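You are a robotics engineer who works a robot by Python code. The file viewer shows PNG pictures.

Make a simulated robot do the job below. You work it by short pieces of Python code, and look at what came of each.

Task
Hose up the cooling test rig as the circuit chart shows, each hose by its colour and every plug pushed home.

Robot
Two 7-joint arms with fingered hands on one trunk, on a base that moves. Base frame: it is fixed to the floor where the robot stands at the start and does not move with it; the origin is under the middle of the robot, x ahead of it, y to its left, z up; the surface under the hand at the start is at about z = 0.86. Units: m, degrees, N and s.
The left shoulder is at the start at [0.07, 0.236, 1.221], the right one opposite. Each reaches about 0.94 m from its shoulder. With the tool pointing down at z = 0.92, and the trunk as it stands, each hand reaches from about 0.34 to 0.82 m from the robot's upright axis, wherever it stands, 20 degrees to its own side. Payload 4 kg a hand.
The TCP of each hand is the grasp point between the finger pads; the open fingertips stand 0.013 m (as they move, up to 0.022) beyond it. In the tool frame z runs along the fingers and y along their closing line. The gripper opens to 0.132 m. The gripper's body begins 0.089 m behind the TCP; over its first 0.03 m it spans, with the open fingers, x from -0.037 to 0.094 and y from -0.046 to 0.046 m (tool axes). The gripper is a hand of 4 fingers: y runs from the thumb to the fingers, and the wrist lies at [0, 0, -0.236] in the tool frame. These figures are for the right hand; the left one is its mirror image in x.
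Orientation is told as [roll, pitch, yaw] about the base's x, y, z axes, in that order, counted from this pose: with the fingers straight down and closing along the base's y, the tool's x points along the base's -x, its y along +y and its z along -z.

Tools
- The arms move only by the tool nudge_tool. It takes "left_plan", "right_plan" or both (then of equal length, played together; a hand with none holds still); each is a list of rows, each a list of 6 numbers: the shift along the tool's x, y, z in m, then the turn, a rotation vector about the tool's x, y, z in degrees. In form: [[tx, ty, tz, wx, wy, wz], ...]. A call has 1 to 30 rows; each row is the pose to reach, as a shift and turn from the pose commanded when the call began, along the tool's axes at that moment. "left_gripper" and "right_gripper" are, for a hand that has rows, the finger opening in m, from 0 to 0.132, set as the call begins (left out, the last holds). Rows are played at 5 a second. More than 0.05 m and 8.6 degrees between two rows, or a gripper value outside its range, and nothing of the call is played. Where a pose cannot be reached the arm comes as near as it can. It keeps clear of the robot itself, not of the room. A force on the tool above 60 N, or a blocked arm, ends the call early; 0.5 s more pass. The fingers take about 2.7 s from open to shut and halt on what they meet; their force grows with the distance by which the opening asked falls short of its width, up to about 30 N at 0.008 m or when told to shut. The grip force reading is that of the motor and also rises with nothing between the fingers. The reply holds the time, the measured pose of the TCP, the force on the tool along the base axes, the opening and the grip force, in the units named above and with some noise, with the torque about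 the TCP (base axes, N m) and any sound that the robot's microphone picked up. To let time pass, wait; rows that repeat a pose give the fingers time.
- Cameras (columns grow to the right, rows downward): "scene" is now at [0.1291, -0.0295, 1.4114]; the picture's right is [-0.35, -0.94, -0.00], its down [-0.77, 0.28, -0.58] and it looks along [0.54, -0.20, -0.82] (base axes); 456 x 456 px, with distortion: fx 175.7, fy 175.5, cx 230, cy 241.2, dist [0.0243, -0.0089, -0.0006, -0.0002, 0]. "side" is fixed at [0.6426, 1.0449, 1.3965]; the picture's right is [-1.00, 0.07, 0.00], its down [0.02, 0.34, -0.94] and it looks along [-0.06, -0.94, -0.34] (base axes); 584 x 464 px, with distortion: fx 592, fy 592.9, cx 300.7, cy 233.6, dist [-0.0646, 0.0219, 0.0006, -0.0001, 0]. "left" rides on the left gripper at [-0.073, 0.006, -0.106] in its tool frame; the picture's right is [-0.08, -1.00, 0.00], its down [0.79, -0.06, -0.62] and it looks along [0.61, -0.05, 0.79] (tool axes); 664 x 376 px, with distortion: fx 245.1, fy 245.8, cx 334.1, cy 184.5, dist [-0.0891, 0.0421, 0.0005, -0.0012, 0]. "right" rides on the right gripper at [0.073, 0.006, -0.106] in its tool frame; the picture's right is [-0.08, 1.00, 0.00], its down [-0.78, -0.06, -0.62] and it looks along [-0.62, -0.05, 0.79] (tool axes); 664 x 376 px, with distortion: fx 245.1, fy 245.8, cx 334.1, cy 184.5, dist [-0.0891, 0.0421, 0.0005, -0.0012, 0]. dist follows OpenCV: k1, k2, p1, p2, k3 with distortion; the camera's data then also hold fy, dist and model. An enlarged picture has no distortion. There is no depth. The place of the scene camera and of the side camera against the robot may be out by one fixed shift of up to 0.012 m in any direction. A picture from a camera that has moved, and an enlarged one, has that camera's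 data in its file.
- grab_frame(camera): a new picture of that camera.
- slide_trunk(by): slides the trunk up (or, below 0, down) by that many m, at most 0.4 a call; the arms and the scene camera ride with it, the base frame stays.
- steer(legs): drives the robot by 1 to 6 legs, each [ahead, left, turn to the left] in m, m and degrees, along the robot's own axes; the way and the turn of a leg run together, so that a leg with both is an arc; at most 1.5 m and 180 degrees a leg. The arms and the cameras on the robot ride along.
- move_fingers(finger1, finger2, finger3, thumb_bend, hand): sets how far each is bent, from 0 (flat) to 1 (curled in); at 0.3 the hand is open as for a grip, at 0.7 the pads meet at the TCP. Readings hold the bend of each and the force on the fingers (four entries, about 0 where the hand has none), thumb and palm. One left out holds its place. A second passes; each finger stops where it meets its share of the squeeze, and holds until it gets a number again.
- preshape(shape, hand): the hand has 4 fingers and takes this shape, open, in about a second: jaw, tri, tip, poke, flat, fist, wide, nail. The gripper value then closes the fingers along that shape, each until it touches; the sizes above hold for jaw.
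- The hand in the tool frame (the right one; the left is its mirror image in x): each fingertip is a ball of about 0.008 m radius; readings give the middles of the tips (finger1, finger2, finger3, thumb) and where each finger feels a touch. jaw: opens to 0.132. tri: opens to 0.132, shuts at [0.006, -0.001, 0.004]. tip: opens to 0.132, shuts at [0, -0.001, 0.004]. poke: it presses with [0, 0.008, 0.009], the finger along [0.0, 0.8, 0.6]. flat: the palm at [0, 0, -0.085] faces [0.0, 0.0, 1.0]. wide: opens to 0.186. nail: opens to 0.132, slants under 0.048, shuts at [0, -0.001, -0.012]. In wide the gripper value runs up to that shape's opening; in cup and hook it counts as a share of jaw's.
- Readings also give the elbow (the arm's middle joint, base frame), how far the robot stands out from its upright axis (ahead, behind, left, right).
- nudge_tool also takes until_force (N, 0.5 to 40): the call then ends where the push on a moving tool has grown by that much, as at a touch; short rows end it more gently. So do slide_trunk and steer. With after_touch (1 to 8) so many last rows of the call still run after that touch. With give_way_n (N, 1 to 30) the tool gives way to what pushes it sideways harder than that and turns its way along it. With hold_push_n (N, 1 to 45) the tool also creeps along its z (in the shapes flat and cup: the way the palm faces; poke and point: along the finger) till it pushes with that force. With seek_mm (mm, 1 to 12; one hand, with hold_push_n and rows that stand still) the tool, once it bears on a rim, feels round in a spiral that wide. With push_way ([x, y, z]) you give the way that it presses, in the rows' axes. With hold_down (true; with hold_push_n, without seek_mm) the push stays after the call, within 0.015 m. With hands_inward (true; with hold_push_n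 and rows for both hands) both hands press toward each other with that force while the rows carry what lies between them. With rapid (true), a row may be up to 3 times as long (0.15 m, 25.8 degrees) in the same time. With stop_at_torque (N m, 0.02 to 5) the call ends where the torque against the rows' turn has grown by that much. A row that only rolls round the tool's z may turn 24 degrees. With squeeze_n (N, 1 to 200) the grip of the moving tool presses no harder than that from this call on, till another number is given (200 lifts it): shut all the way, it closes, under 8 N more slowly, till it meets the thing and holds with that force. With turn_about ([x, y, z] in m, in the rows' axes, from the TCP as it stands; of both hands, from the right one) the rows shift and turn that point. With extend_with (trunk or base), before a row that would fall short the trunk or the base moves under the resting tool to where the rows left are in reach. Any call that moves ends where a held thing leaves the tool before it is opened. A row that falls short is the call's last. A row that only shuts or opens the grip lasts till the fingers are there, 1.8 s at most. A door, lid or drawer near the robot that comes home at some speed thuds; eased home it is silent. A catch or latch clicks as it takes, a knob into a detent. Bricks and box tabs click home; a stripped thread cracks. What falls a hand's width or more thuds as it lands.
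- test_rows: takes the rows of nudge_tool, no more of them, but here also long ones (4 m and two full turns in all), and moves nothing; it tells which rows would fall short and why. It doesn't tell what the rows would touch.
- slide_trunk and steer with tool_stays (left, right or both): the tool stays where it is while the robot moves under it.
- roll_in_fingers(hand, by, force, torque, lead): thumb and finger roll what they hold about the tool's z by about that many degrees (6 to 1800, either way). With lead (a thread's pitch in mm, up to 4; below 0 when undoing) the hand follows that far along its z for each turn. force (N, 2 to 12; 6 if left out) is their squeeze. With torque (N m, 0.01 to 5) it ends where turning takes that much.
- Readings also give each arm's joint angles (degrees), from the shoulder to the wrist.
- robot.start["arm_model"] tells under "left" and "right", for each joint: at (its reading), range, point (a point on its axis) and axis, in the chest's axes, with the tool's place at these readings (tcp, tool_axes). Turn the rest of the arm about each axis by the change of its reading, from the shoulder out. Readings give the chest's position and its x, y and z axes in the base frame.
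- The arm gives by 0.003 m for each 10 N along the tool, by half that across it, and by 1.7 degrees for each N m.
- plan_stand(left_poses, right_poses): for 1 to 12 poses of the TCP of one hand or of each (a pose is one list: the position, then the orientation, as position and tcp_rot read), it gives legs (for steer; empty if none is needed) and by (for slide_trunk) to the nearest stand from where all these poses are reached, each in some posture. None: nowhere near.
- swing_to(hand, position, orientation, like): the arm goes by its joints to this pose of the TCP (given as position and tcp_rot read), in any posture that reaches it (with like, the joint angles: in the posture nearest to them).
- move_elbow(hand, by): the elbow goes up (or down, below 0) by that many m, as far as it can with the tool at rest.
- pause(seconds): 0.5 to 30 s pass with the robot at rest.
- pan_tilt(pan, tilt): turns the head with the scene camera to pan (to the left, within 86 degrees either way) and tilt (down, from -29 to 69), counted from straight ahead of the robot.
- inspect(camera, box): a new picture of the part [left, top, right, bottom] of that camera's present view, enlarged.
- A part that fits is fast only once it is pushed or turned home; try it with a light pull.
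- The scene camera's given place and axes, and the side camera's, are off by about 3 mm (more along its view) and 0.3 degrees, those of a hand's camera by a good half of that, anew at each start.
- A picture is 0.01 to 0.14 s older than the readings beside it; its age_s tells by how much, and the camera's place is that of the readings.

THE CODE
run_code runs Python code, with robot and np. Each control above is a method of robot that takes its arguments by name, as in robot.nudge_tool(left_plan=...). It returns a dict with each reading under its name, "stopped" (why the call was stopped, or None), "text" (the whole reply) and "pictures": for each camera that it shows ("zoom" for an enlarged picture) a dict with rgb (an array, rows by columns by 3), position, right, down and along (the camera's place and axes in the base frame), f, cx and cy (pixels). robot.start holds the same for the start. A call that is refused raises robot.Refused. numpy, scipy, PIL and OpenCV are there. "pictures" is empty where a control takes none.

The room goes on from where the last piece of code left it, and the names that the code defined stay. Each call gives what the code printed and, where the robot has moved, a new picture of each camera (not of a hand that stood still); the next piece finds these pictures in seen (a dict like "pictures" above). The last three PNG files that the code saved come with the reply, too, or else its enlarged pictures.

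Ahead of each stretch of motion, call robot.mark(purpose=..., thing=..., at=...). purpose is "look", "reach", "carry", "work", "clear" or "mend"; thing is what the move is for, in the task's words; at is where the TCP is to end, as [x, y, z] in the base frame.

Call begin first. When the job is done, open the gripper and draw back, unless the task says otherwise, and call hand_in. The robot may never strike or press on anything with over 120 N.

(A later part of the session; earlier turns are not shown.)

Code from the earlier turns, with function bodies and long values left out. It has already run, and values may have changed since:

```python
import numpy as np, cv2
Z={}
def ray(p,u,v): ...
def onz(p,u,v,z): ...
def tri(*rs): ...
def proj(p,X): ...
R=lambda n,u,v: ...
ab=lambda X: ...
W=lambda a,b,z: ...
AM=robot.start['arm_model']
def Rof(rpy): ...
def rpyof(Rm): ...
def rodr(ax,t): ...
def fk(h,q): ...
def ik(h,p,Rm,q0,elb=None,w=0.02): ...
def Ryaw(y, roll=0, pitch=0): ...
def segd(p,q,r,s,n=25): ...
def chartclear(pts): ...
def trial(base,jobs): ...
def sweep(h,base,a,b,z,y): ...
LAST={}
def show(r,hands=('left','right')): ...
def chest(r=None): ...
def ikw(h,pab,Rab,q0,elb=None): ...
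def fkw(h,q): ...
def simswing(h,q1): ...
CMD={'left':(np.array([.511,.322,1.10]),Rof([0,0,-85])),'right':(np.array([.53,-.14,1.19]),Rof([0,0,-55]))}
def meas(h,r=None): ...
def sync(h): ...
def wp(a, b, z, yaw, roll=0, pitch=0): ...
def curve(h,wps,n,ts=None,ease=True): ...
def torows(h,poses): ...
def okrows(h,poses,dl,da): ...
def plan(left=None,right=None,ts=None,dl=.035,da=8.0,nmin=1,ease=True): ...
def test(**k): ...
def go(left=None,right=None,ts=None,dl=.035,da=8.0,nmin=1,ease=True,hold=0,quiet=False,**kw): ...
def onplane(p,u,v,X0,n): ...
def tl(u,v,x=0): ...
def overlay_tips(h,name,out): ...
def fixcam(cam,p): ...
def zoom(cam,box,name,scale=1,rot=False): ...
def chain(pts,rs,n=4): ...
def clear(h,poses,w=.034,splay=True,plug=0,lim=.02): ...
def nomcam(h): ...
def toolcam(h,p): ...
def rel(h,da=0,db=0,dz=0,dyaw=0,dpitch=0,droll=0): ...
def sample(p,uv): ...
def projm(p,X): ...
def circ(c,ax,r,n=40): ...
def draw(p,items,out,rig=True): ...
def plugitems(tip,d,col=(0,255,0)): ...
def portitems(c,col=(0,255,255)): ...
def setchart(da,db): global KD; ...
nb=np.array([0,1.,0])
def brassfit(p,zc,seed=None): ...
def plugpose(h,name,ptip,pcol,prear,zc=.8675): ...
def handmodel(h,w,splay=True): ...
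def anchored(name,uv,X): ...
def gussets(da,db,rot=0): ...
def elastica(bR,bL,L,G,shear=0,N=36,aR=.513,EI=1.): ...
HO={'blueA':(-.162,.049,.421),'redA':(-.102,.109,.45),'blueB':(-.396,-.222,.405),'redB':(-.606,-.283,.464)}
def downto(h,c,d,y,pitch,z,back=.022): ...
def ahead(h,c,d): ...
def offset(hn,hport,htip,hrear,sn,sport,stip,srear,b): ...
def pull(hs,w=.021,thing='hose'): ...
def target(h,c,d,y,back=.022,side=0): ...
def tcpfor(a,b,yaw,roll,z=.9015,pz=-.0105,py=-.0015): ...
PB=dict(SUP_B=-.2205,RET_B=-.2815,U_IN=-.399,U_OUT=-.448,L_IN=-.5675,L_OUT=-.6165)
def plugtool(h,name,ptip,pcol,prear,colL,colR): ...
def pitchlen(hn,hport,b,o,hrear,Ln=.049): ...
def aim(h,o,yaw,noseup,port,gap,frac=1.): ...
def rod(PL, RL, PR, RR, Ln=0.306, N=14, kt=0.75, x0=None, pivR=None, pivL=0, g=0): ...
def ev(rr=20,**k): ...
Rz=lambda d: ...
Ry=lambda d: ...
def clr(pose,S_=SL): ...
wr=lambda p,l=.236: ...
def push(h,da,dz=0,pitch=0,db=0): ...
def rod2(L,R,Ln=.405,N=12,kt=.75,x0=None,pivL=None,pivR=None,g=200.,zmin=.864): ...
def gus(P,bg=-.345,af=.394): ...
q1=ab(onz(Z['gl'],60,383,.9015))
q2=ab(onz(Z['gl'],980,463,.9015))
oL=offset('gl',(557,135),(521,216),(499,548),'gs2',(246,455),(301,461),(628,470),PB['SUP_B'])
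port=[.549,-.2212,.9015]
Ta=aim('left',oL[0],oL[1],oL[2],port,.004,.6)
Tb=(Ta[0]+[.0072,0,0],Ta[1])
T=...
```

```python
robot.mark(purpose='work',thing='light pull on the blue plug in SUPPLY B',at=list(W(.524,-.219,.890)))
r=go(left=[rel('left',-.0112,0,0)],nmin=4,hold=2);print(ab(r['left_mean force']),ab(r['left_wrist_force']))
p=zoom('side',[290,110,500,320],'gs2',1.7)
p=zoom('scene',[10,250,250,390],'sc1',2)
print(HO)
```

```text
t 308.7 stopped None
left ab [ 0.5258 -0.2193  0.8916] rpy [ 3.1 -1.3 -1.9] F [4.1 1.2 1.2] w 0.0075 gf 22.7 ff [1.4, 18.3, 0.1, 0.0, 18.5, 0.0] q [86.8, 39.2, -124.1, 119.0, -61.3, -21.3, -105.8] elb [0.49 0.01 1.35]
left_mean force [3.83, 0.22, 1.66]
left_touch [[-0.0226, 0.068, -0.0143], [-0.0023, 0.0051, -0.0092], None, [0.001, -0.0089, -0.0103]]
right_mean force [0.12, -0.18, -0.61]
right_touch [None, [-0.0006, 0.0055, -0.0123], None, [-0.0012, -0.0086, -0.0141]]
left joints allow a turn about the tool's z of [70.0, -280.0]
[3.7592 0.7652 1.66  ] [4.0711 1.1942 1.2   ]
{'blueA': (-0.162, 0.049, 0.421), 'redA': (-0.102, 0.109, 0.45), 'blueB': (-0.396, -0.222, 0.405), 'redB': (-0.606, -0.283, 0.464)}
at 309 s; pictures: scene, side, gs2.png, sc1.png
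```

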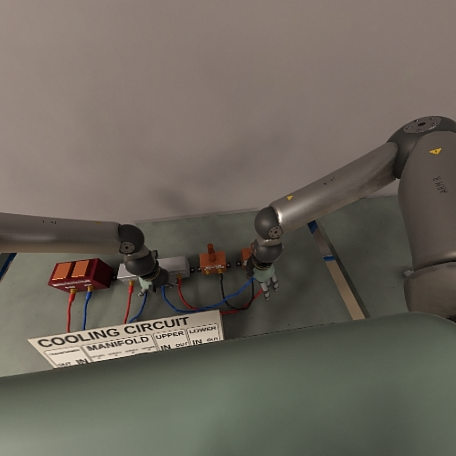

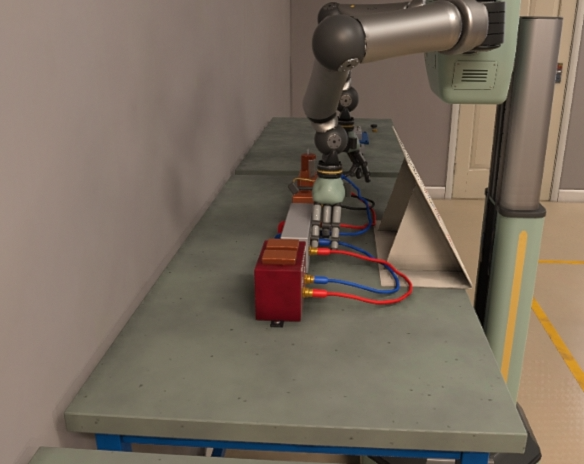

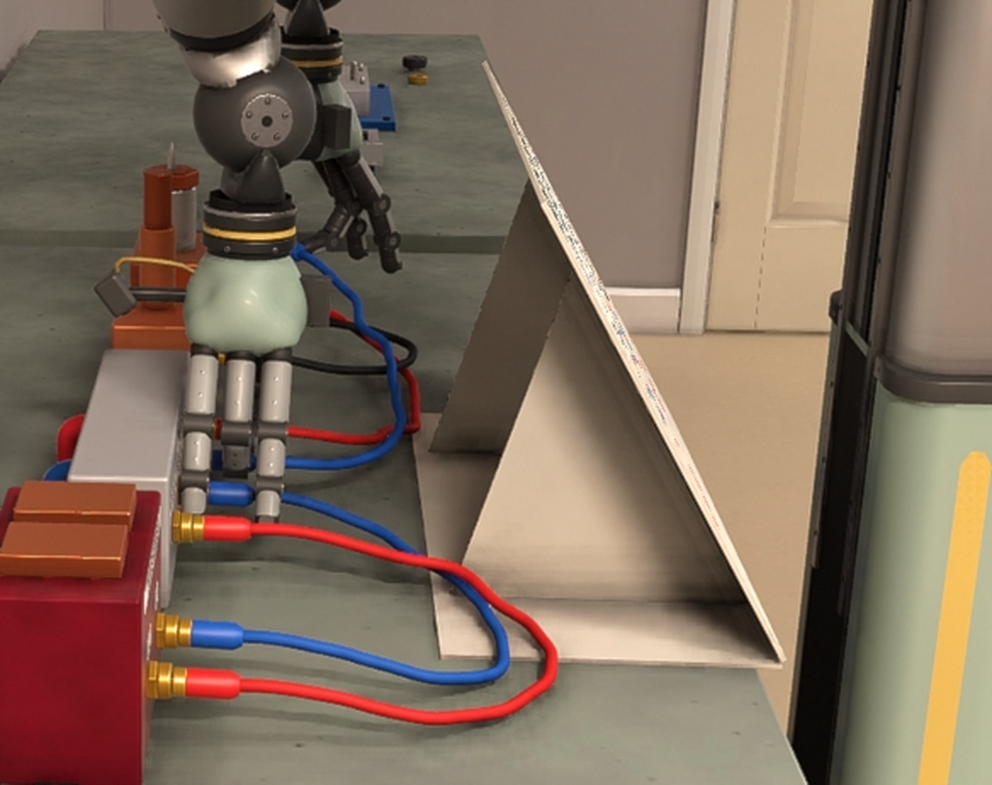

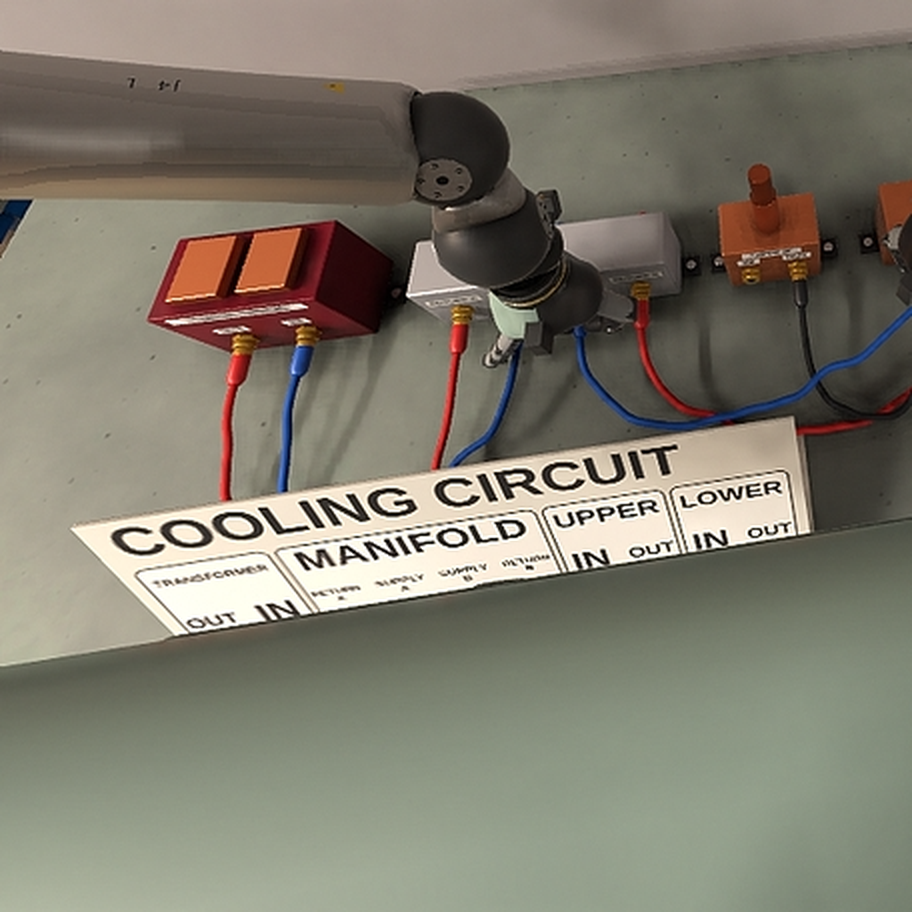

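```python
print(AM['left']['range'])
Sd=Z['gs2'];Sc=Z['sc1']
print('plate',[ab(onz(Sd,*p,.868)) for p in((441,657),(780,662),(450,596),(431,451),(418,414))])
for n,ps,pc in(('TL',(544,205),(72,526)),('TR',(486,62),(794,417))):
    X,e=tri(ray(Sd,*ps),ray(Sc,*pc));print(n,ab(X),np.round(e,4),'scene z=1.128',ab(onz(Sc,*pc,1.128)))
print('edge',[onplane(Sd,*p,[0,-.009,0],nb) for p in((544,205),(660,428),(782,660))],'gusset top',onplane(Sd,569,277,[0,-.098,0],nb))
th=np.radians(30);n_=np.array([-np.cos(th),0,np.sin(th)]);u_=np.array([np.sin(th),0,np.cos(th)]);b_=np.array([0,1.,0])
def edgeR(phi,s=-1):
    z=-(np.cos(np.radians(phi))*b_+np.sin(np.radians(phi))*u_);y=s*n_;return np.c_[np.cross(y,z),y,z]
q0=LAST['left_joint angles']
for s_ in(-1,1):
  for phi in(0,20,35,50,65):
    for zz in(1.04,1.10):
        P=np.array([.362-(1.128-zz)*.577,-.033,zz]);Rm=edgeR(phi,s_)
        best=None
        for qs in(q0,[80,70,-120,110,-60,0,-60],[60,60,-90,100,-60,20,0],[80,70,-120,110,-30,-30,60],[80,70,-120,110,-30,-30,-150]):
            q,ep,er,pts=ikw('left',P,Rm,qs)
            lo,hi=np.array(AM['left']['range']).T;m=np.minimum(q-lo,hi-q).min()
            sc=(ep*1000+er*2,-m)
            if best is None or (sc[0]<best[0][0]-.5) or (sc[0]<.5 and m>-best[0][1]): best=(sc,q,pts[3])
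        print(s_,phi,zz,'rpy',rpyof(Rm).round(0),'err %.1f margin %.0f'%(best[0][0],-best[0][1]),best[1].round(0),best[2].round(2))
```

```text
[[-66.0, 170.0], [-23.0, 147.0], [-147.0, 147.0], [2.0, 144.0], [-84.0, 84.0], [-115.0, 115.0], [-172.0, 172.0]]
plate [array([ 0.4029, -0.0087,  0.868 ]), array([ 0.2137, -0.0162,  0.868 ]), array([ 0.393 , -0.0955,  0.868 ]), array([ 0.392 , -0.3532,  0.868 ]), array([ 0.3977, -0.4343,  0.868 ])]
TL [ 0.3599 -0.0075  1.1289] [0.0019 0.0019] scene z=1.128 [ 0.3582 -0.0065  1.128 ]
TR [ 0.3613 -0.425   1.1316] [0.0009 0.0009] scene z=1.128 [ 0.3611 -0.4248  1.128 ]
edge [array([ 0.3616, -0.009 ,  1.1287]), array([ 0.2923, -0.009 ,  1.0074]), array([ 0.2145, -0.009 ,  0.8726])] gusset top [ 0.3352 -0.098   1.0662]
-1 0 1.04 rpy [-90. -60.   0.] err 0.0 margin 13 [ -52.   83.  -26.   84.   70.   97. -159.] [0.19 0.15 1.33]
-1 0 1.1 rpy [-90. -60.   0.] err 0.0 margin 22 [ 19. 100. -78.  98. -38.  93. 114.] [0.21 0.16 1.42]
-1 20 1.04 rpy [-59. -54. -36.] err 0.0 margin 8 [  58.   96. -105.   95.  -76.   68.   87.] [0.2  0.16 1.38]
-1 20 1.1 rpy [-59. -54. -36.] err 0.0 margin 1 [ 45.  99. -81.  99. -83.  71.  90.] [0.2  0.16 1.4 ]
-1 35 1.04 rpy [-45. -45. -54.] err 0.0 margin 6 [ 61. 100. -98. 105. -78.  53.  97.] [0.18 0.16 1.4 ]
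-1 35 1.1 rpy [-45. -45. -54.] err 0.0 margin 1 [ 44. 102. -71. 107. -83.  58. 101.] [0.19 0.15 1.42]
-1 50 1.04 rpy [-37. -34. -67.] err 0.0 margin 3 [ 62. 101. -90. 115. -81.  39. 107.] [0.18 0.15 1.4 ]
-1 50 1.1 rpy [-37. -34. -67.] err 0.0 margin 1 [ 33. 103. -54. 116. -83.  48. 111.] [0.2  0.15 1.44]
-1 65 1.04 rpy [-32. -21. -77.] err 0.0 margin 1 [ 47. 100. -70. 124. -83.  28. 118.] [0.2  0.16 1.41]
-1 65 1.1 rpy [-32. -21. -77.] err 0.0 margin 1 [ 14. 105. -31. 124. -83.  39. 120.] [0.22 0.15 1.46]
1 0 1.04 rpy [ 90.  60. 180.] err 0.0 margin 23 [ 13.  95. -86.  93.  -4.  92. -48.] [0.22 0.16 1.38]
1 0 1.1 rpy [ 90.  60. 180.] err 0.0 margin 22 [ 23. 102. -85.  99. -17.  93. -49.] [0.2  0.15 1.42]
1 20 1.04 rpy [ 59.  54. 144.] err 0.0 margin 11 [ 45.  96. -94.  96. -73.  70. -91.] [0.21 0.16 1.39]
1 20 1.1 rpy [ 59.  54. 144.] err 0.0 margin 1 [ 45.  99. -81.  99. -83.  71. -90.] [0.2  0.16 1.4 ]
1 35 1.04 rpy [ 45.  45. 126.] err 0.0 margin 9 [ 52. 100. -90. 106. -75.  54. -82.] [0.19 0.16 1.4 ]
1 35 1.1 rpy [ 45.  45. 126.] err 0.0 margin 1 [ 44. 102. -71. 107. -83.  58. -79.] [0.19 0.15 1.42]
1 50 1.04 rpy [ 37.  34. 113.] err 0.0 margin 4 [ 57. 102. -86. 115. -80.  40. -73.] [0.18 0.15 1.41]
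1 50 1.1 rpy [ 37.  34. 113.] err 0.0 margin 1 [ 33. 103. -54. 116. -83.  48. -69.] [0.2  0.15 1.44]
1 65 1.04 rpy [ 32.  21. 103.] err 0.0 margin 1 [ 47. 100. -70. 124. -83.  28. -62.] [0.2  0.16 1.41]
1 65 1.1 rpy [ 32.  21. 103.] err 0.0 margin 1 [ 14. 105. -31. 124. -83.  39. -60.] [0.22 0.15 1.46]
at 309 s; pictures: none, as the robot has not moved
```

```python
Rg=edgeR(40,1);Pg=np.array([.311,-.036,1.040]);print(rpyof(Rg))
pre=(Pg-Rg[:,2]*.13+[.012,0,0],Rg);print(pre[0])
sync('left');CMD['left']=rel('left',-.002)
La=[rel('left',0,0,.0005),rel('left',-.006,0,.022),wp(.505,-.20,.985,8,6,2),wp(.48,-.07,1.06,52,20,16),wp(.425,.055,1.105,98,35,33),pre]
ts=[.11,.19,.31,.55,.81,1]
C=plan(left=La,ts=ts,nmin=20,da=8.4,dl=.045);clear('left',C['left'],.021,lim=.025)
C=test(left=La,ts=ts,nmin=20,da=8.4,dl=.045)
def chartpose(da,db,rot):
    c0=np.array([.308,-.218,0]);c1=np.array([.359+da,-.141+db,0]);Q=Rz(rot)
    return (c1+Q@(Pg-c0),Q@Rg)
SLIDE=[chartpose(-.062,-.055,6),chartpose(-.058,-.01,13),chartpose(-.045,.015,15),chartpose(-.027,.018,12)]
print([x[0].round(3) for x in SLIDE])
r=robot.test_rows(left_plan=torows('left',La[1:]+[(Pg,Rg)]+SLIDE));print(r['text'][:400])
```

```text
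[ 41.9301  41.5608 120.7897]
[0.3648 0.0636 1.1124]
Traceback (most recent call last):
  File "code167", line 7, in <module>
    C=plan(left=La,ts=ts,nmin=20,da=8.4,dl=.045);clear('left',C['left'],.021,lim=.025)
  File "code15", line 33, in plan
    raise Exception('too long')
Exception: too long
at 309 s; pictures: none, as the robot has not moved
```

```python
La=[rel('left',0,0,.0005),rel('left',-.006,0,.022),wp(.505,-.20,.985,6,5,1),wp(.49,-.13,1.03,28,12,8)]
C=plan(left=La,ts=[.22,.38,.68,1],nmin=12);clear('left',C['left'],.021,lim=.02);print(len(C['left']))
Lb=[wp(.465,-.03,1.075,65,24,21),wp(.415,.06,1.11,102,37,35),pre,(Pg-Rg[:,2]*.05,Rg)]
S=dict(CMD);CMD['left']=La[-1]
C=plan(left=Lb,da=8.4,dl=.045);print(len(C['left']));clear('left',C['left'],.07,splay=False,lim=.04)
clear('left',Lb+[(Pg,Rg)],.06,splay=False,lim=.03)
CMD.update(S)
def chartpose(da,db,rot):
    c0=np.array([.308,-.218,0]);c1=np.array([.359+da,-.141+db,0]);Q=Rz(rot)
    return (c1+Q@(Pg-c0),Q@Rg)
SLIDE=[chartpose(-.062,-.055,6),chartpose(-.058,-.01,13),chartpose(-.045,.015,15),chartpose(-.027,.018,12)]
print([x[0].round(3) for x in SLIDE])
r=robot.test_rows(left_plan=torows('left',La[1:]+Lb+[(Pg,Rg)]+SLIDE));print(r['text'][:500])
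```

```text
left clear: {'manif': (0.0046, 'f13', 2), 'RET_A': (-0.0016, 'f13', 0), 'SUP_A': (0.0085, 'f13', 0), 'SUP_B': (0.0177, 'f2', 2), 'RET_B': (0.0165, 'thumb', 0)}
12
17
left clear: {'chart': (0.0354, 'f13', 16)}
left clear: {'chart': (0.015, 'box', 4)}
[array([ 0.281, -0.015,  1.04 ]), array([0.263, 0.027, 1.04 ]), array([0.27 , 0.051, 1.04 ]), array([0.297, 0.056, 1.04 ])]
left hand would fall short: row 5, 6, 7, 8, 9, 10, 11, 12 (row 5: joint 3, 5 at its end (1 is at the shoulder); short by 0.103 m and 34.0 degrees; another posture of the arm reaches the last pose; with extend_with the robot looks for a place from which the rows are in reach)
left fingertips at the last pose, as now bent (base frame): [[0.221, 0.02, 1.063], [0.296, 0.02, 1.05], [0.238, -0.008, 1.095], [0.318, 0.023, 1.038]]
at 309 s; pictures: scene, side
```

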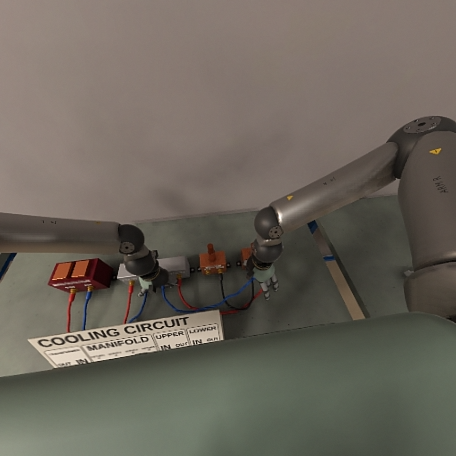

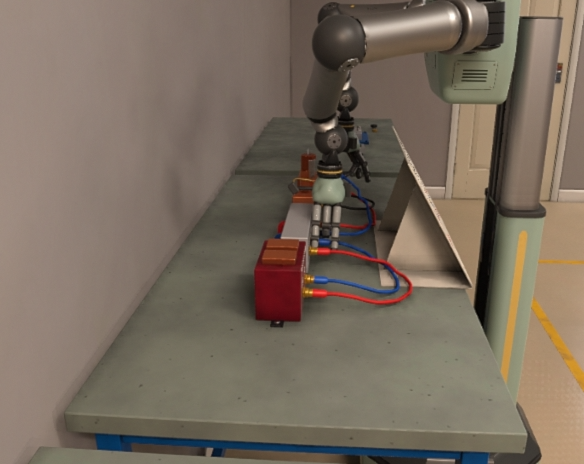

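```python
q1,_,_,_=ikw('left',*La[2],LAST['left_joint angles']);print(q1.round(0))
def trial(phi,zz,d=.027,verbose=True):
    Rg=edgeR(phi,1);Pg=np.array([.361-(1.128-zz)*.577,-.009-d,zz])
    pre=(Pg-Rg[:,2]*.12+[.01,.01,0],Rg)
    q2,ep,er,pts=ikw('left',*pre,[52,100,-90,106,-70,54,-82]);
    W_=[]
    for s in(.2,.4,.6,.8):
        q=q1+(q2-q1)*s;o=fkw('left',q);W_.append((o[0],o[1]))
    r=robot.test_rows(left_plan=torows('left',La[1:3]+W_+[pre,(Pg,Rg),(Pg+[-.045,.06,0],Rz(13)@Rg),(Pg+[-.015,.092,0],Rz(12)@Rg)]))
    print(phi,zz,q2.round(0),round(ep,4),r['text'].split('\n')[0][:200])
    if verbose:
        for w in W_: print('   ',w[0].round(3),rpyof(w[1]).round(0))
    return Pg,Rg,pre,W_
for phi,zz in((40,1.04),(30,1.02),(20,1.02),(10,1.02),(40,1.0)): o=trial(phi,zz,verbose=phi==40)
```

```text
[  99.   44. -120.  131.  -72.  -10.  -90.]
40 1.04 [-26. 121. -34.  93. -55.  79. -86.] 0.0 every row is in reach
    [ 0.412 -0.225  0.947] [-2. 30. 29.]
    [ 0.357 -0.188  0.945] [ 8. 50. 61.]
    [ 0.322 -0.094  0.968] [29. 53. 99.]
    [0.313 0.012 1.03 ] [ 38.  47. 117.]
30 1.02 [-37. 116. -36.  86. -35.  88. -78.] 0.0 left hand would fall short: row 7 (row 7: joint 5 at its end (1 is at the shoulder); short by 0.08 m and 6.0 degrees; another posture of the arm reaches the last pose; with extend_with the robot looks
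20 1.02 [-44. 109. -35.  78. -17.  98. -66.] 0.0 left hand would fall short: row 7, 8 (row 7: joint 3, 5 at its end (1 is at the shoulder); short by 0.074 m and 7.0 degrees; another posture of the arm reaches the last pose; with extend_with the robo
10 1.02 [  28.   91. -102.   68.   25.  108.  -19.] 0.0 left hand would fall short: row 8 (row 8: joint 3, 5 at its end (1 is at the shoulder); short by 0.023 m and 0.0 degrees; another posture of the arm reaches the last pose; with extend_with the robot l
40 1.0 [-27. 114. -32.  91. -60.  73. -90.] 0.0 every row is in reach
    [ 0.415 -0.226  0.944] [-2. 29. 27.]
    [ 0.356 -0.194  0.936] [ 7. 49. 57.]
    [ 0.317 -0.106  0.951] [28. 53. 94.]
    [ 0.301 -0.001  1.   ] [ 38.  47. 115.]
at 309 s; pictures: scene, side
```

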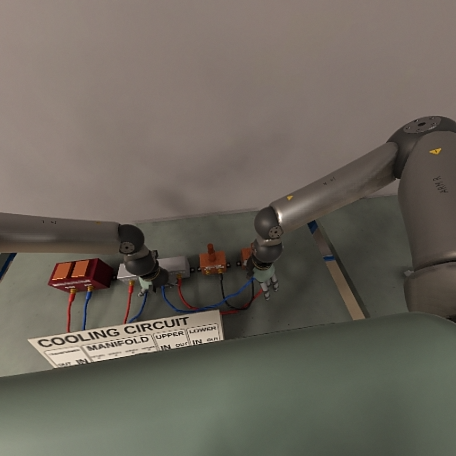

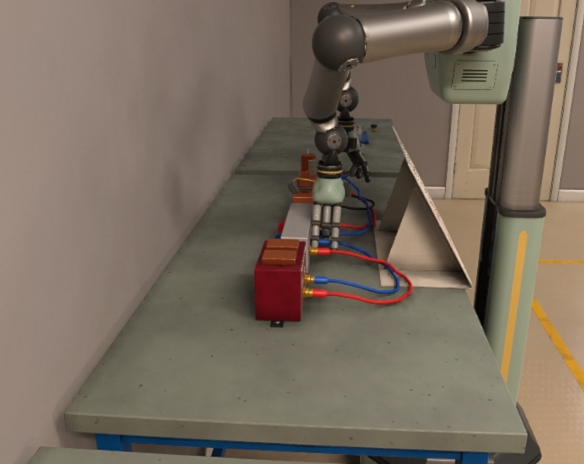

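```python
def trial2(phi,zz,d=.026,mid=(.45,-.06,1.01,50,14,14),mid2=(.40,.05,.0,.8),off=.075):
    Rg=edgeR(phi,1);Pg=np.array([.361-(1.128-zz)*.577,-.009-d,zz]);e=rpyof(Rg)
    pre=(Pg+[.004,off,0.005],Rg)
    f=mid2[3]
    W_=[wp(*mid),wp(mid2[0],mid2[1],zz+mid2[2],e[2]*f,e[0]*f,e[1]*f),pre]
    rows=La[1:3]+W_+[(Pg,Rg),(Pg+[-.045,.06,0],Rz(13)@Rg),(Pg+[-.015,.092,0],Rz(12)@Rg)]
    r=robot.test_rows(left_plan=torows('left',rows))
    print(phi,zz,mid,mid2,'|',r['text'].split('\n')[0][:150])
    return Pg,Rg,W_
for phi in(40,30):
  for zz in(.97,1.0,1.03):
    trial2(phi,zz)
    trial2(phi,zz,mid=(.46,-.08,1.0,45,15,30),mid2=(.39,.04,0,.9))
```

```text
40 0.97 (0.45, -0.06, 1.01, 50, 14, 14) (0.4, 0.05, 0.0, 0.8) | left hand would fall short: row 5 (row 5: joint 3, 5 at its end (1 is at the shoulder); short by 0.041 m and 7.0 degrees; another posture of the arm r
40 0.97 (0.46, -0.08, 1.0, 45, 15, 30) (0.39, 0.04, 0, 0.9) | every row is in reach
40 1.0 (0.45, -0.06, 1.01, 50, 14, 14) (0.4, 0.05, 0.0, 0.8) | left hand would fall short: row 4, 5, 6, 7, 8 (row 4: joint 3, 5 at its end (1 is at the shoulder); short by 0.01 m and 3.0 degrees; another posture o
40 1.0 (0.46, -0.08, 1.0, 45, 15, 30) (0.39, 0.04, 0, 0.9) | left hand would fall short: row 5, 6, 7, 8 (row 5: joint 3, 5 at its end (1 is at the shoulder); short by 0.099 m and 11.0 degrees; another posture of
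40 1.03 (0.45, -0.06, 1.01, 50, 14, 14) (0.4, 0.05, 0.0, 0.8) | left hand would fall short: row 4, 5, 6, 7, 8 (row 4: joint 3, 5 at its end (1 is at the shoulder); short by 0.045 m and 17.0 degrees; another posture
40 1.03 (0.46, -0.08, 1.0, 45, 15, 30) (0.39, 0.04, 0, 0.9) | left hand would fall short: row 4, 5, 6, 7, 8 (row 4: joint 3, 5 at its end (1 is at the shoulder); short by 0.04 m and 15.0 degrees; another posture 
30 0.97 (0.45, -0.06, 1.01, 50, 14, 14) (0.4, 0.05, 0.0, 0.8) | every row is in reach
30 0.97 (0.46, -0.08, 1.0, 45, 15, 30) (0.39, 0.04, 0, 0.9) | every row is in reach
30 1.0 (0.45, -0.06, 1.01, 50, 14, 14) (0.4, 0.05, 0.0, 0.8) | left hand would fall short: row 4, 5, 6 (row 4: joint 3, 5 at its end (1 is at the shoulder); short by 0.017 m and 7.0 degrees; another posture of the
30 1.0 (0.46, -0.08, 1.0, 45, 15, 30) (0.39, 0.04, 0, 0.9) | left hand would fall short: row 4, 5, 6 (row 4: joint 3, 5 at its end (1 is at the shoulder); short by 0.014 m and 6.0 degrees; another posture of the
30 1.03 (0.45, -0.06, 1.01, 50, 14, 14) (0.4, 0.05, 0.0, 0.8) | left hand would fall short: row 4, 5, 6, 7, 8 (row 4: joint 3, 5 at its end (1 is at the shoulder); short by 0.044 m and 20.0 degrees; another posture
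30 1.03 (0.46, -0.08, 1.0, 45, 15, 30) (0.39, 0.04, 0, 0.9) | left hand would fall short: row 4, 5, 6, 7, 8 (row 4: joint 3, 5 at its end (1 is at the shoulder); short by 0.043 m and 18.0 degrees; another posture
at 309 s; pictures: scene, side
```

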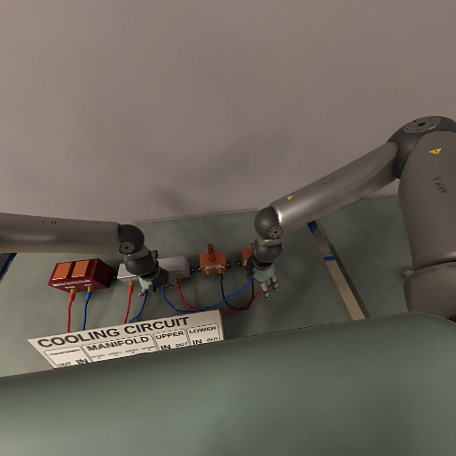

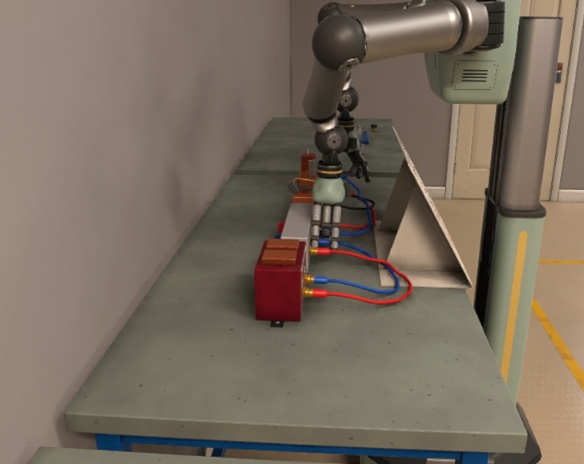

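```python
_hm=handmodel
def jawmodel(h,w,splay=True):
    S_=[];N=[]
    def add(n,l): S_.extend(l);N.extend([n]*len(l))
    for x in(-.023,0,.023): add('f',chain([(x,w/2+.008,.008),(x,w/2+.015+(.132-w)*.1,-.015),(x,.045+w*.17,-.047),(x,.032,-.087)],[.008,.009,.0095,.01]))
    add('thumb',chain([(0,-w/2-.01,.008),(0,-w/2-.017-(.132-w)*.1,-.015),(0,-.048-w*.17,-.047),(0,-.034,-.087)],[.009,.01,.011,.011]))
    S0,N0=_hm('right',w,False)
    for s,n in zip(S0,N0):
        if n in('body','box','cam','wrist'): add(n,[s])
    S_=np.array(S_)
    if h=='left': S_[:,0]*=-1
    return S_,N
phi,zz,d=33,.972,.026
Rg=edgeR(phi,1);Pg=np.array([.361-(1.128-zz)*.577,-.009-d,zz]);e=rpyof(Rg);print(Pg,e)
La=[rel('left',0,0,.0005),rel('left',-.006,0,.022),wp(.505,-.20,.98,6,5,3),wp(.49,-.15,1.0,22,9,13)]
Lb=[wp(.465,-.06,1.005,52,18,30),wp(.41,.045,.985,e[2]*.85,e[0]*.85,e[1]*.9),(Pg+[.06,.088,.006],Rg),(Pg+[.005,.066,.004],Rg)]
S=dict(CMD);CMD['left']=La[-1];handmodel=jawmodel
C=plan(left=Lb,da=8.4,dl=.035);print(len(C['left']));clear('left',C['left'],.07,lim=.04);clear('left',C['left'][:7],.132,lim=.04)
CMD['left']=Lb[-1];clear('left',[(Pg,Rg)],.06,lim=.03)
CMD.update(S);handmodel=_hm
SLIDE=[chartpose(-.062,-.055,6),chartpose(-.058,-.01,13),chartpose(-.045,.015,15),chartpose(-.027,.018,12)]
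print([x[0].round(3) for x in SLIDE])
r=robot.test_rows(left_plan=torows('left',La[1:]+C['left']+[(Pg,Rg)]+SLIDE));print(r['text'][:500])
```

```text
[ 0.271 -0.035  0.972] [ 46.67    46.5779 127.5938]
16
left clear: {'chart': (0.0308, 'f', 14)}
left clear: {}
left clear: {'chart': (0.0267, 'box', 0)}
[array([ 0.241, -0.018,  0.972]), array([0.224, 0.019, 0.972]), array([0.231, 0.041, 0.972]), array([0.258, 0.048, 0.972])]
every row is in reach
left fingertips at the last pose, as now bent (base frame): [[0.181, 0.016, 0.994], [0.255, 0.019, 0.981], [0.199, -0.008, 1.028], [0.277, 0.022, 0.969]]
at 309 s; pictures: scene, side
```

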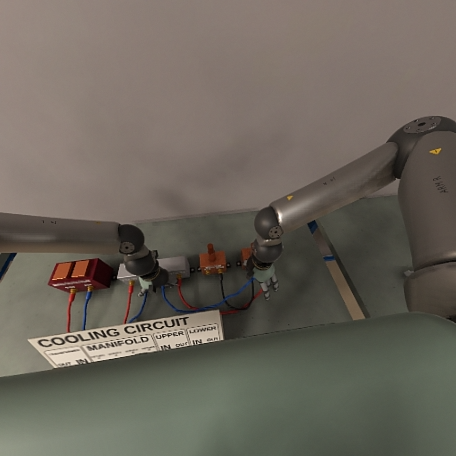

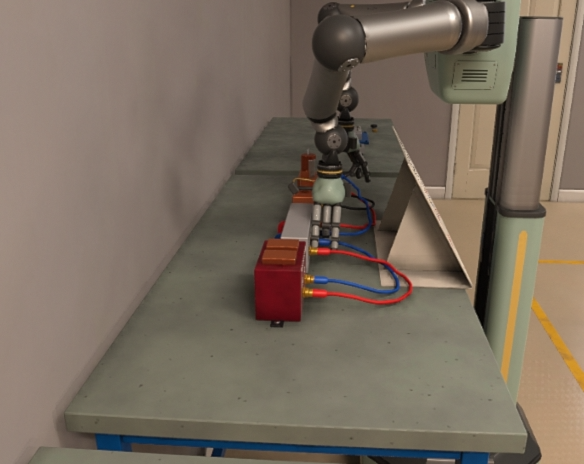

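```python
robot.mark(purpose='clear',thing='blue plug in SUPPLY B',at=list(W(.49,-.15,1.0)))
La[0]=rel('left',-.001,0,.001,0,0,1.5)
r=go(left=La,ts=[.22,.4,.72,1],nmin=13,left_gripper=.02,quiet=True);print(r['stopped'],meas('left')[0])
if not r['stopped']:
    robot.mark(purpose='mend',thing='circuit chart stand (put it back in its place)',at=list(W(*Pg)))
    r=robot.preshape(shape='jaw',hand='left');LAST.update({k:v for k,v in r.items() if k!='pictures'})
    r=go(left=Lb,da=8.4,dl=.035,nmin=17,left_gripper=.05)
    p=zoom('side',[290,110,520,320],'gs2',1.7)
```

```text
right_touch [None, [0.0001, 0.0041, -0.0117], None, [0.0005, -0.0093, -0.0126]]
left joints allow a turn about the tool's z of [80.0, -260.0]
None [ 0.4894 -0.1502  0.9997]
t 317.0 stopped None
left ab [0.2745 0.0316 0.9748] rpy [ 46.9  46.8 127.7] F [-0.4  0.8 -0.2] w 0.0502 gf 0.1 ff [0.0, 0.0, 0.0, 0.1, 0.1, 0.0] q [90.9, 91.0, -142.7, 81.8, -82.1, 58.5, -106.6] elb [0.22 0.15 1.36]
right_touch [None, [0.0, 0.0048, -0.0117], None, [0.0005, -0.0091, -0.0126]]
left joints allow a turn about the tool's z of [60.0, -270.0]
at 317 s; pictures: scene, left, side, gs2.png
```

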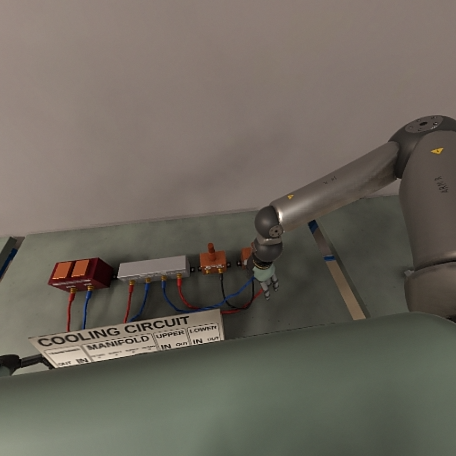

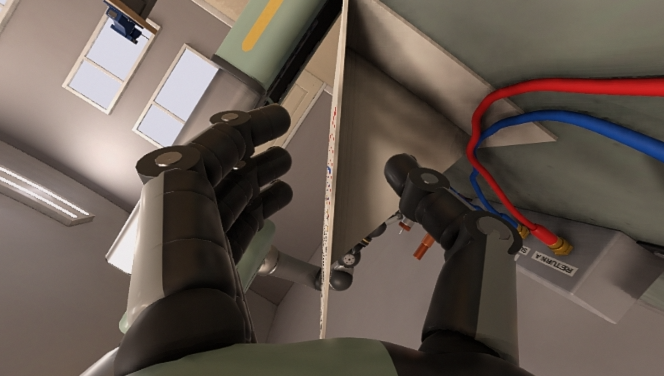

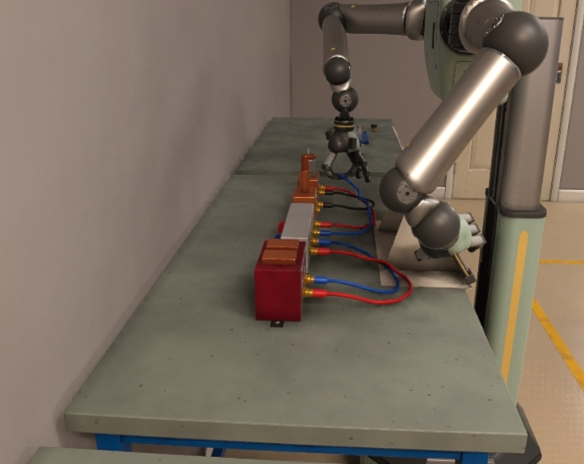

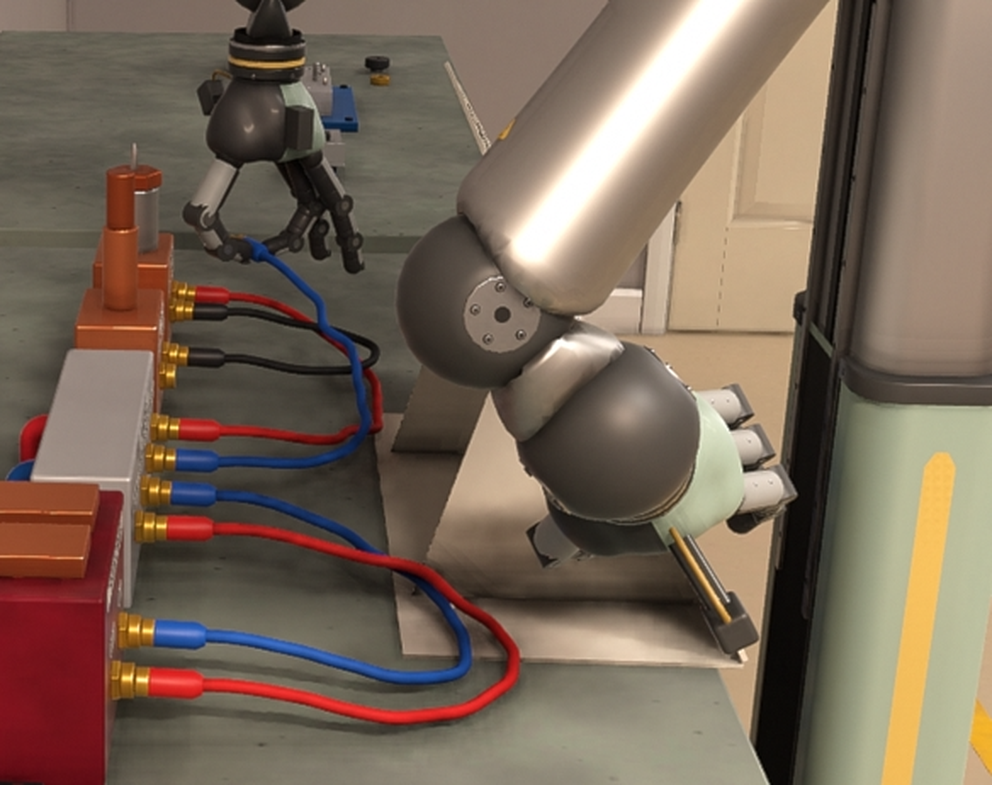

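```python
r=robot.test_rows(left_plan=torows('left',[(Pg,Rg)]+SLIDE));print(r['text'][:120])
pl=fixcam('left',seen['left']) if False else None
p=zoom('left',[250,60,420,300],'gl',1.0)
t=toolcam('left',Z['gl'])
r=go(left=[(Pg,Rg)],nmin=6,left_gripper=.03,quiet=True);print(r['stopped'],meas('left')[0],r['left_finger forces'],r['left_wrist_force'])
p=zoom('left',[250,60,420,300],'gl',1.3)
```

```text
every row is in reach
left fingertips at the last pose, as now bent (base frame): [[0.221, 0.016, 0.968], [0.232, 0.004,
right_touch [None, [0.0008, 0.0045, -0.0117], None, [0.0001, -0.0093, -0.013]]
left joints allow a turn about the tool's z of [80.0, -260.0]
None [ 0.2704 -0.0352  0.9711] [0.0, 0.0, 0.0, 0.0, 0.0, 0.0] [0.9, -0.1, 0.0]
at 319 s; pictures: scene, left, side, gl.png
```

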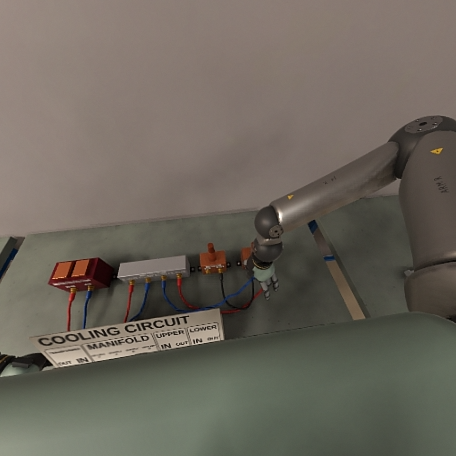

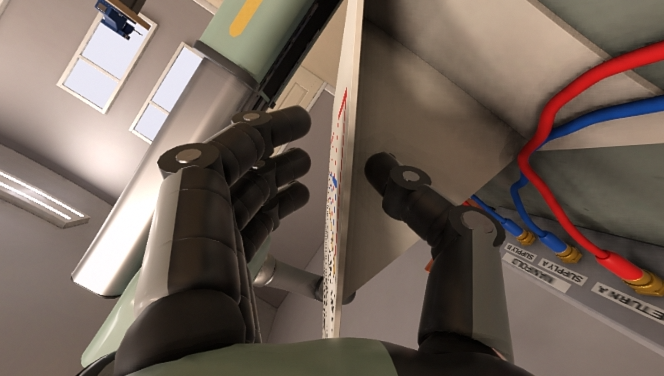

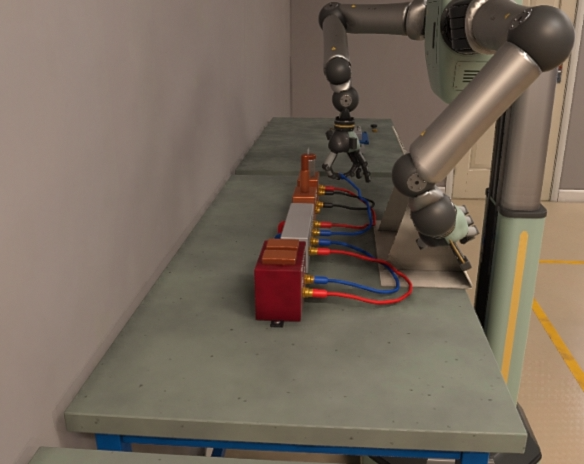

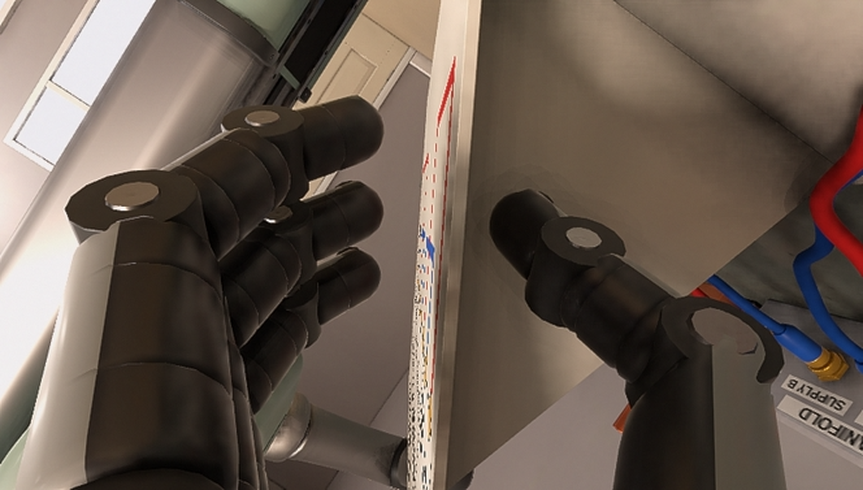

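```python
sh=-.0015*Rg[:,1]
r=go(left=[(Pg+sh,Rg)],nmin=5,hold=2,left_gripper=0,squeeze_n=28);print(ab(r['left_mean force']))
SL2=[(p+sh,Rm) for p,Rm in SLIDE]
if r['left_finger forces'][4]>10:
    r=go(left=SL2[:2],nmin=12,hold=3,until_force=12);print('mean',ab(r['left_mean force']) if 'left_mean force' in r else None,[ (k,r[k]) for k in r if 'torque' in k])
p=zoom('side',[290,110,520,320],'gs2',1.7)
p=zoom('scene',[0,250,260,390],'sc1',2)
```

```text
t 321.6 stopped None
left ab [ 0.271  -0.0353  0.97  ] rpy [ 47.   46.5 127.7] F [-0.  -0.5 -0.5] w 0.0012 gf 28.2 ff [9.0, 5.8, 8.5, 0.0, 23.7, 0.1] q [76.4, 96.7, -127.1, 98.8, -67.6, 51.9, -87.4] elb [0.19 0.15 1.37]
left_mean force [0.24, -0.95, 0.27]
left_touch [[-0.023, -0.0014, 0.0053], [0.0001, -0.0006, 0.0033], [0.0227, -0.0002, 0.0049], [0.0002, -0.0032, 0.0028]]
right_mean force [0.06, 0.32, 0.03]
right_touch [None, [0.0005, 0.0054, -0.0122], None, [0.0, -0.0089, -0.0127]]
left joints allow a turn about the tool's z of [80.0, -260.0]
[ 0.3733 -0.9059  0.27  ]
t 325.5 stopped None
left ab [0.2245 0.0193 0.9697] rpy [ 46.9  46.4 140.6] F [-0.4 -1.7 -0.3] w 0.001 gf 28.3 ff [9.0, 6.0, 10.6, 0.0, 25.8, 0.0] q [70.5, 103.3, -129.5, 90.2, -65.0, 60.6, -93.9] elb [0.15 0.15 1.38]
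left_mean force [-0.18, -0.55, -0.03]
left_touch [[-0.0227, -0.001, 0.0049], [-0.0001, -0.0009, 0.0033], [0.0226, 0.0009, 0.005], [0.0003, -0.0033, 0.0028]]
right_mean force [-0.29, -0.21, -0.3]
right_touch [None, [0.0003, 0.0046, -0.0121], None, [0.0003, -0.0087, -0.0131]]
left joints allow a turn about the tool's z of [90.0, -270.0]
mean [-0.0995 -0.5701 -0.03  ] []
at 326 s; pictures: scene, left, side, gs2.png, sc1.png
```

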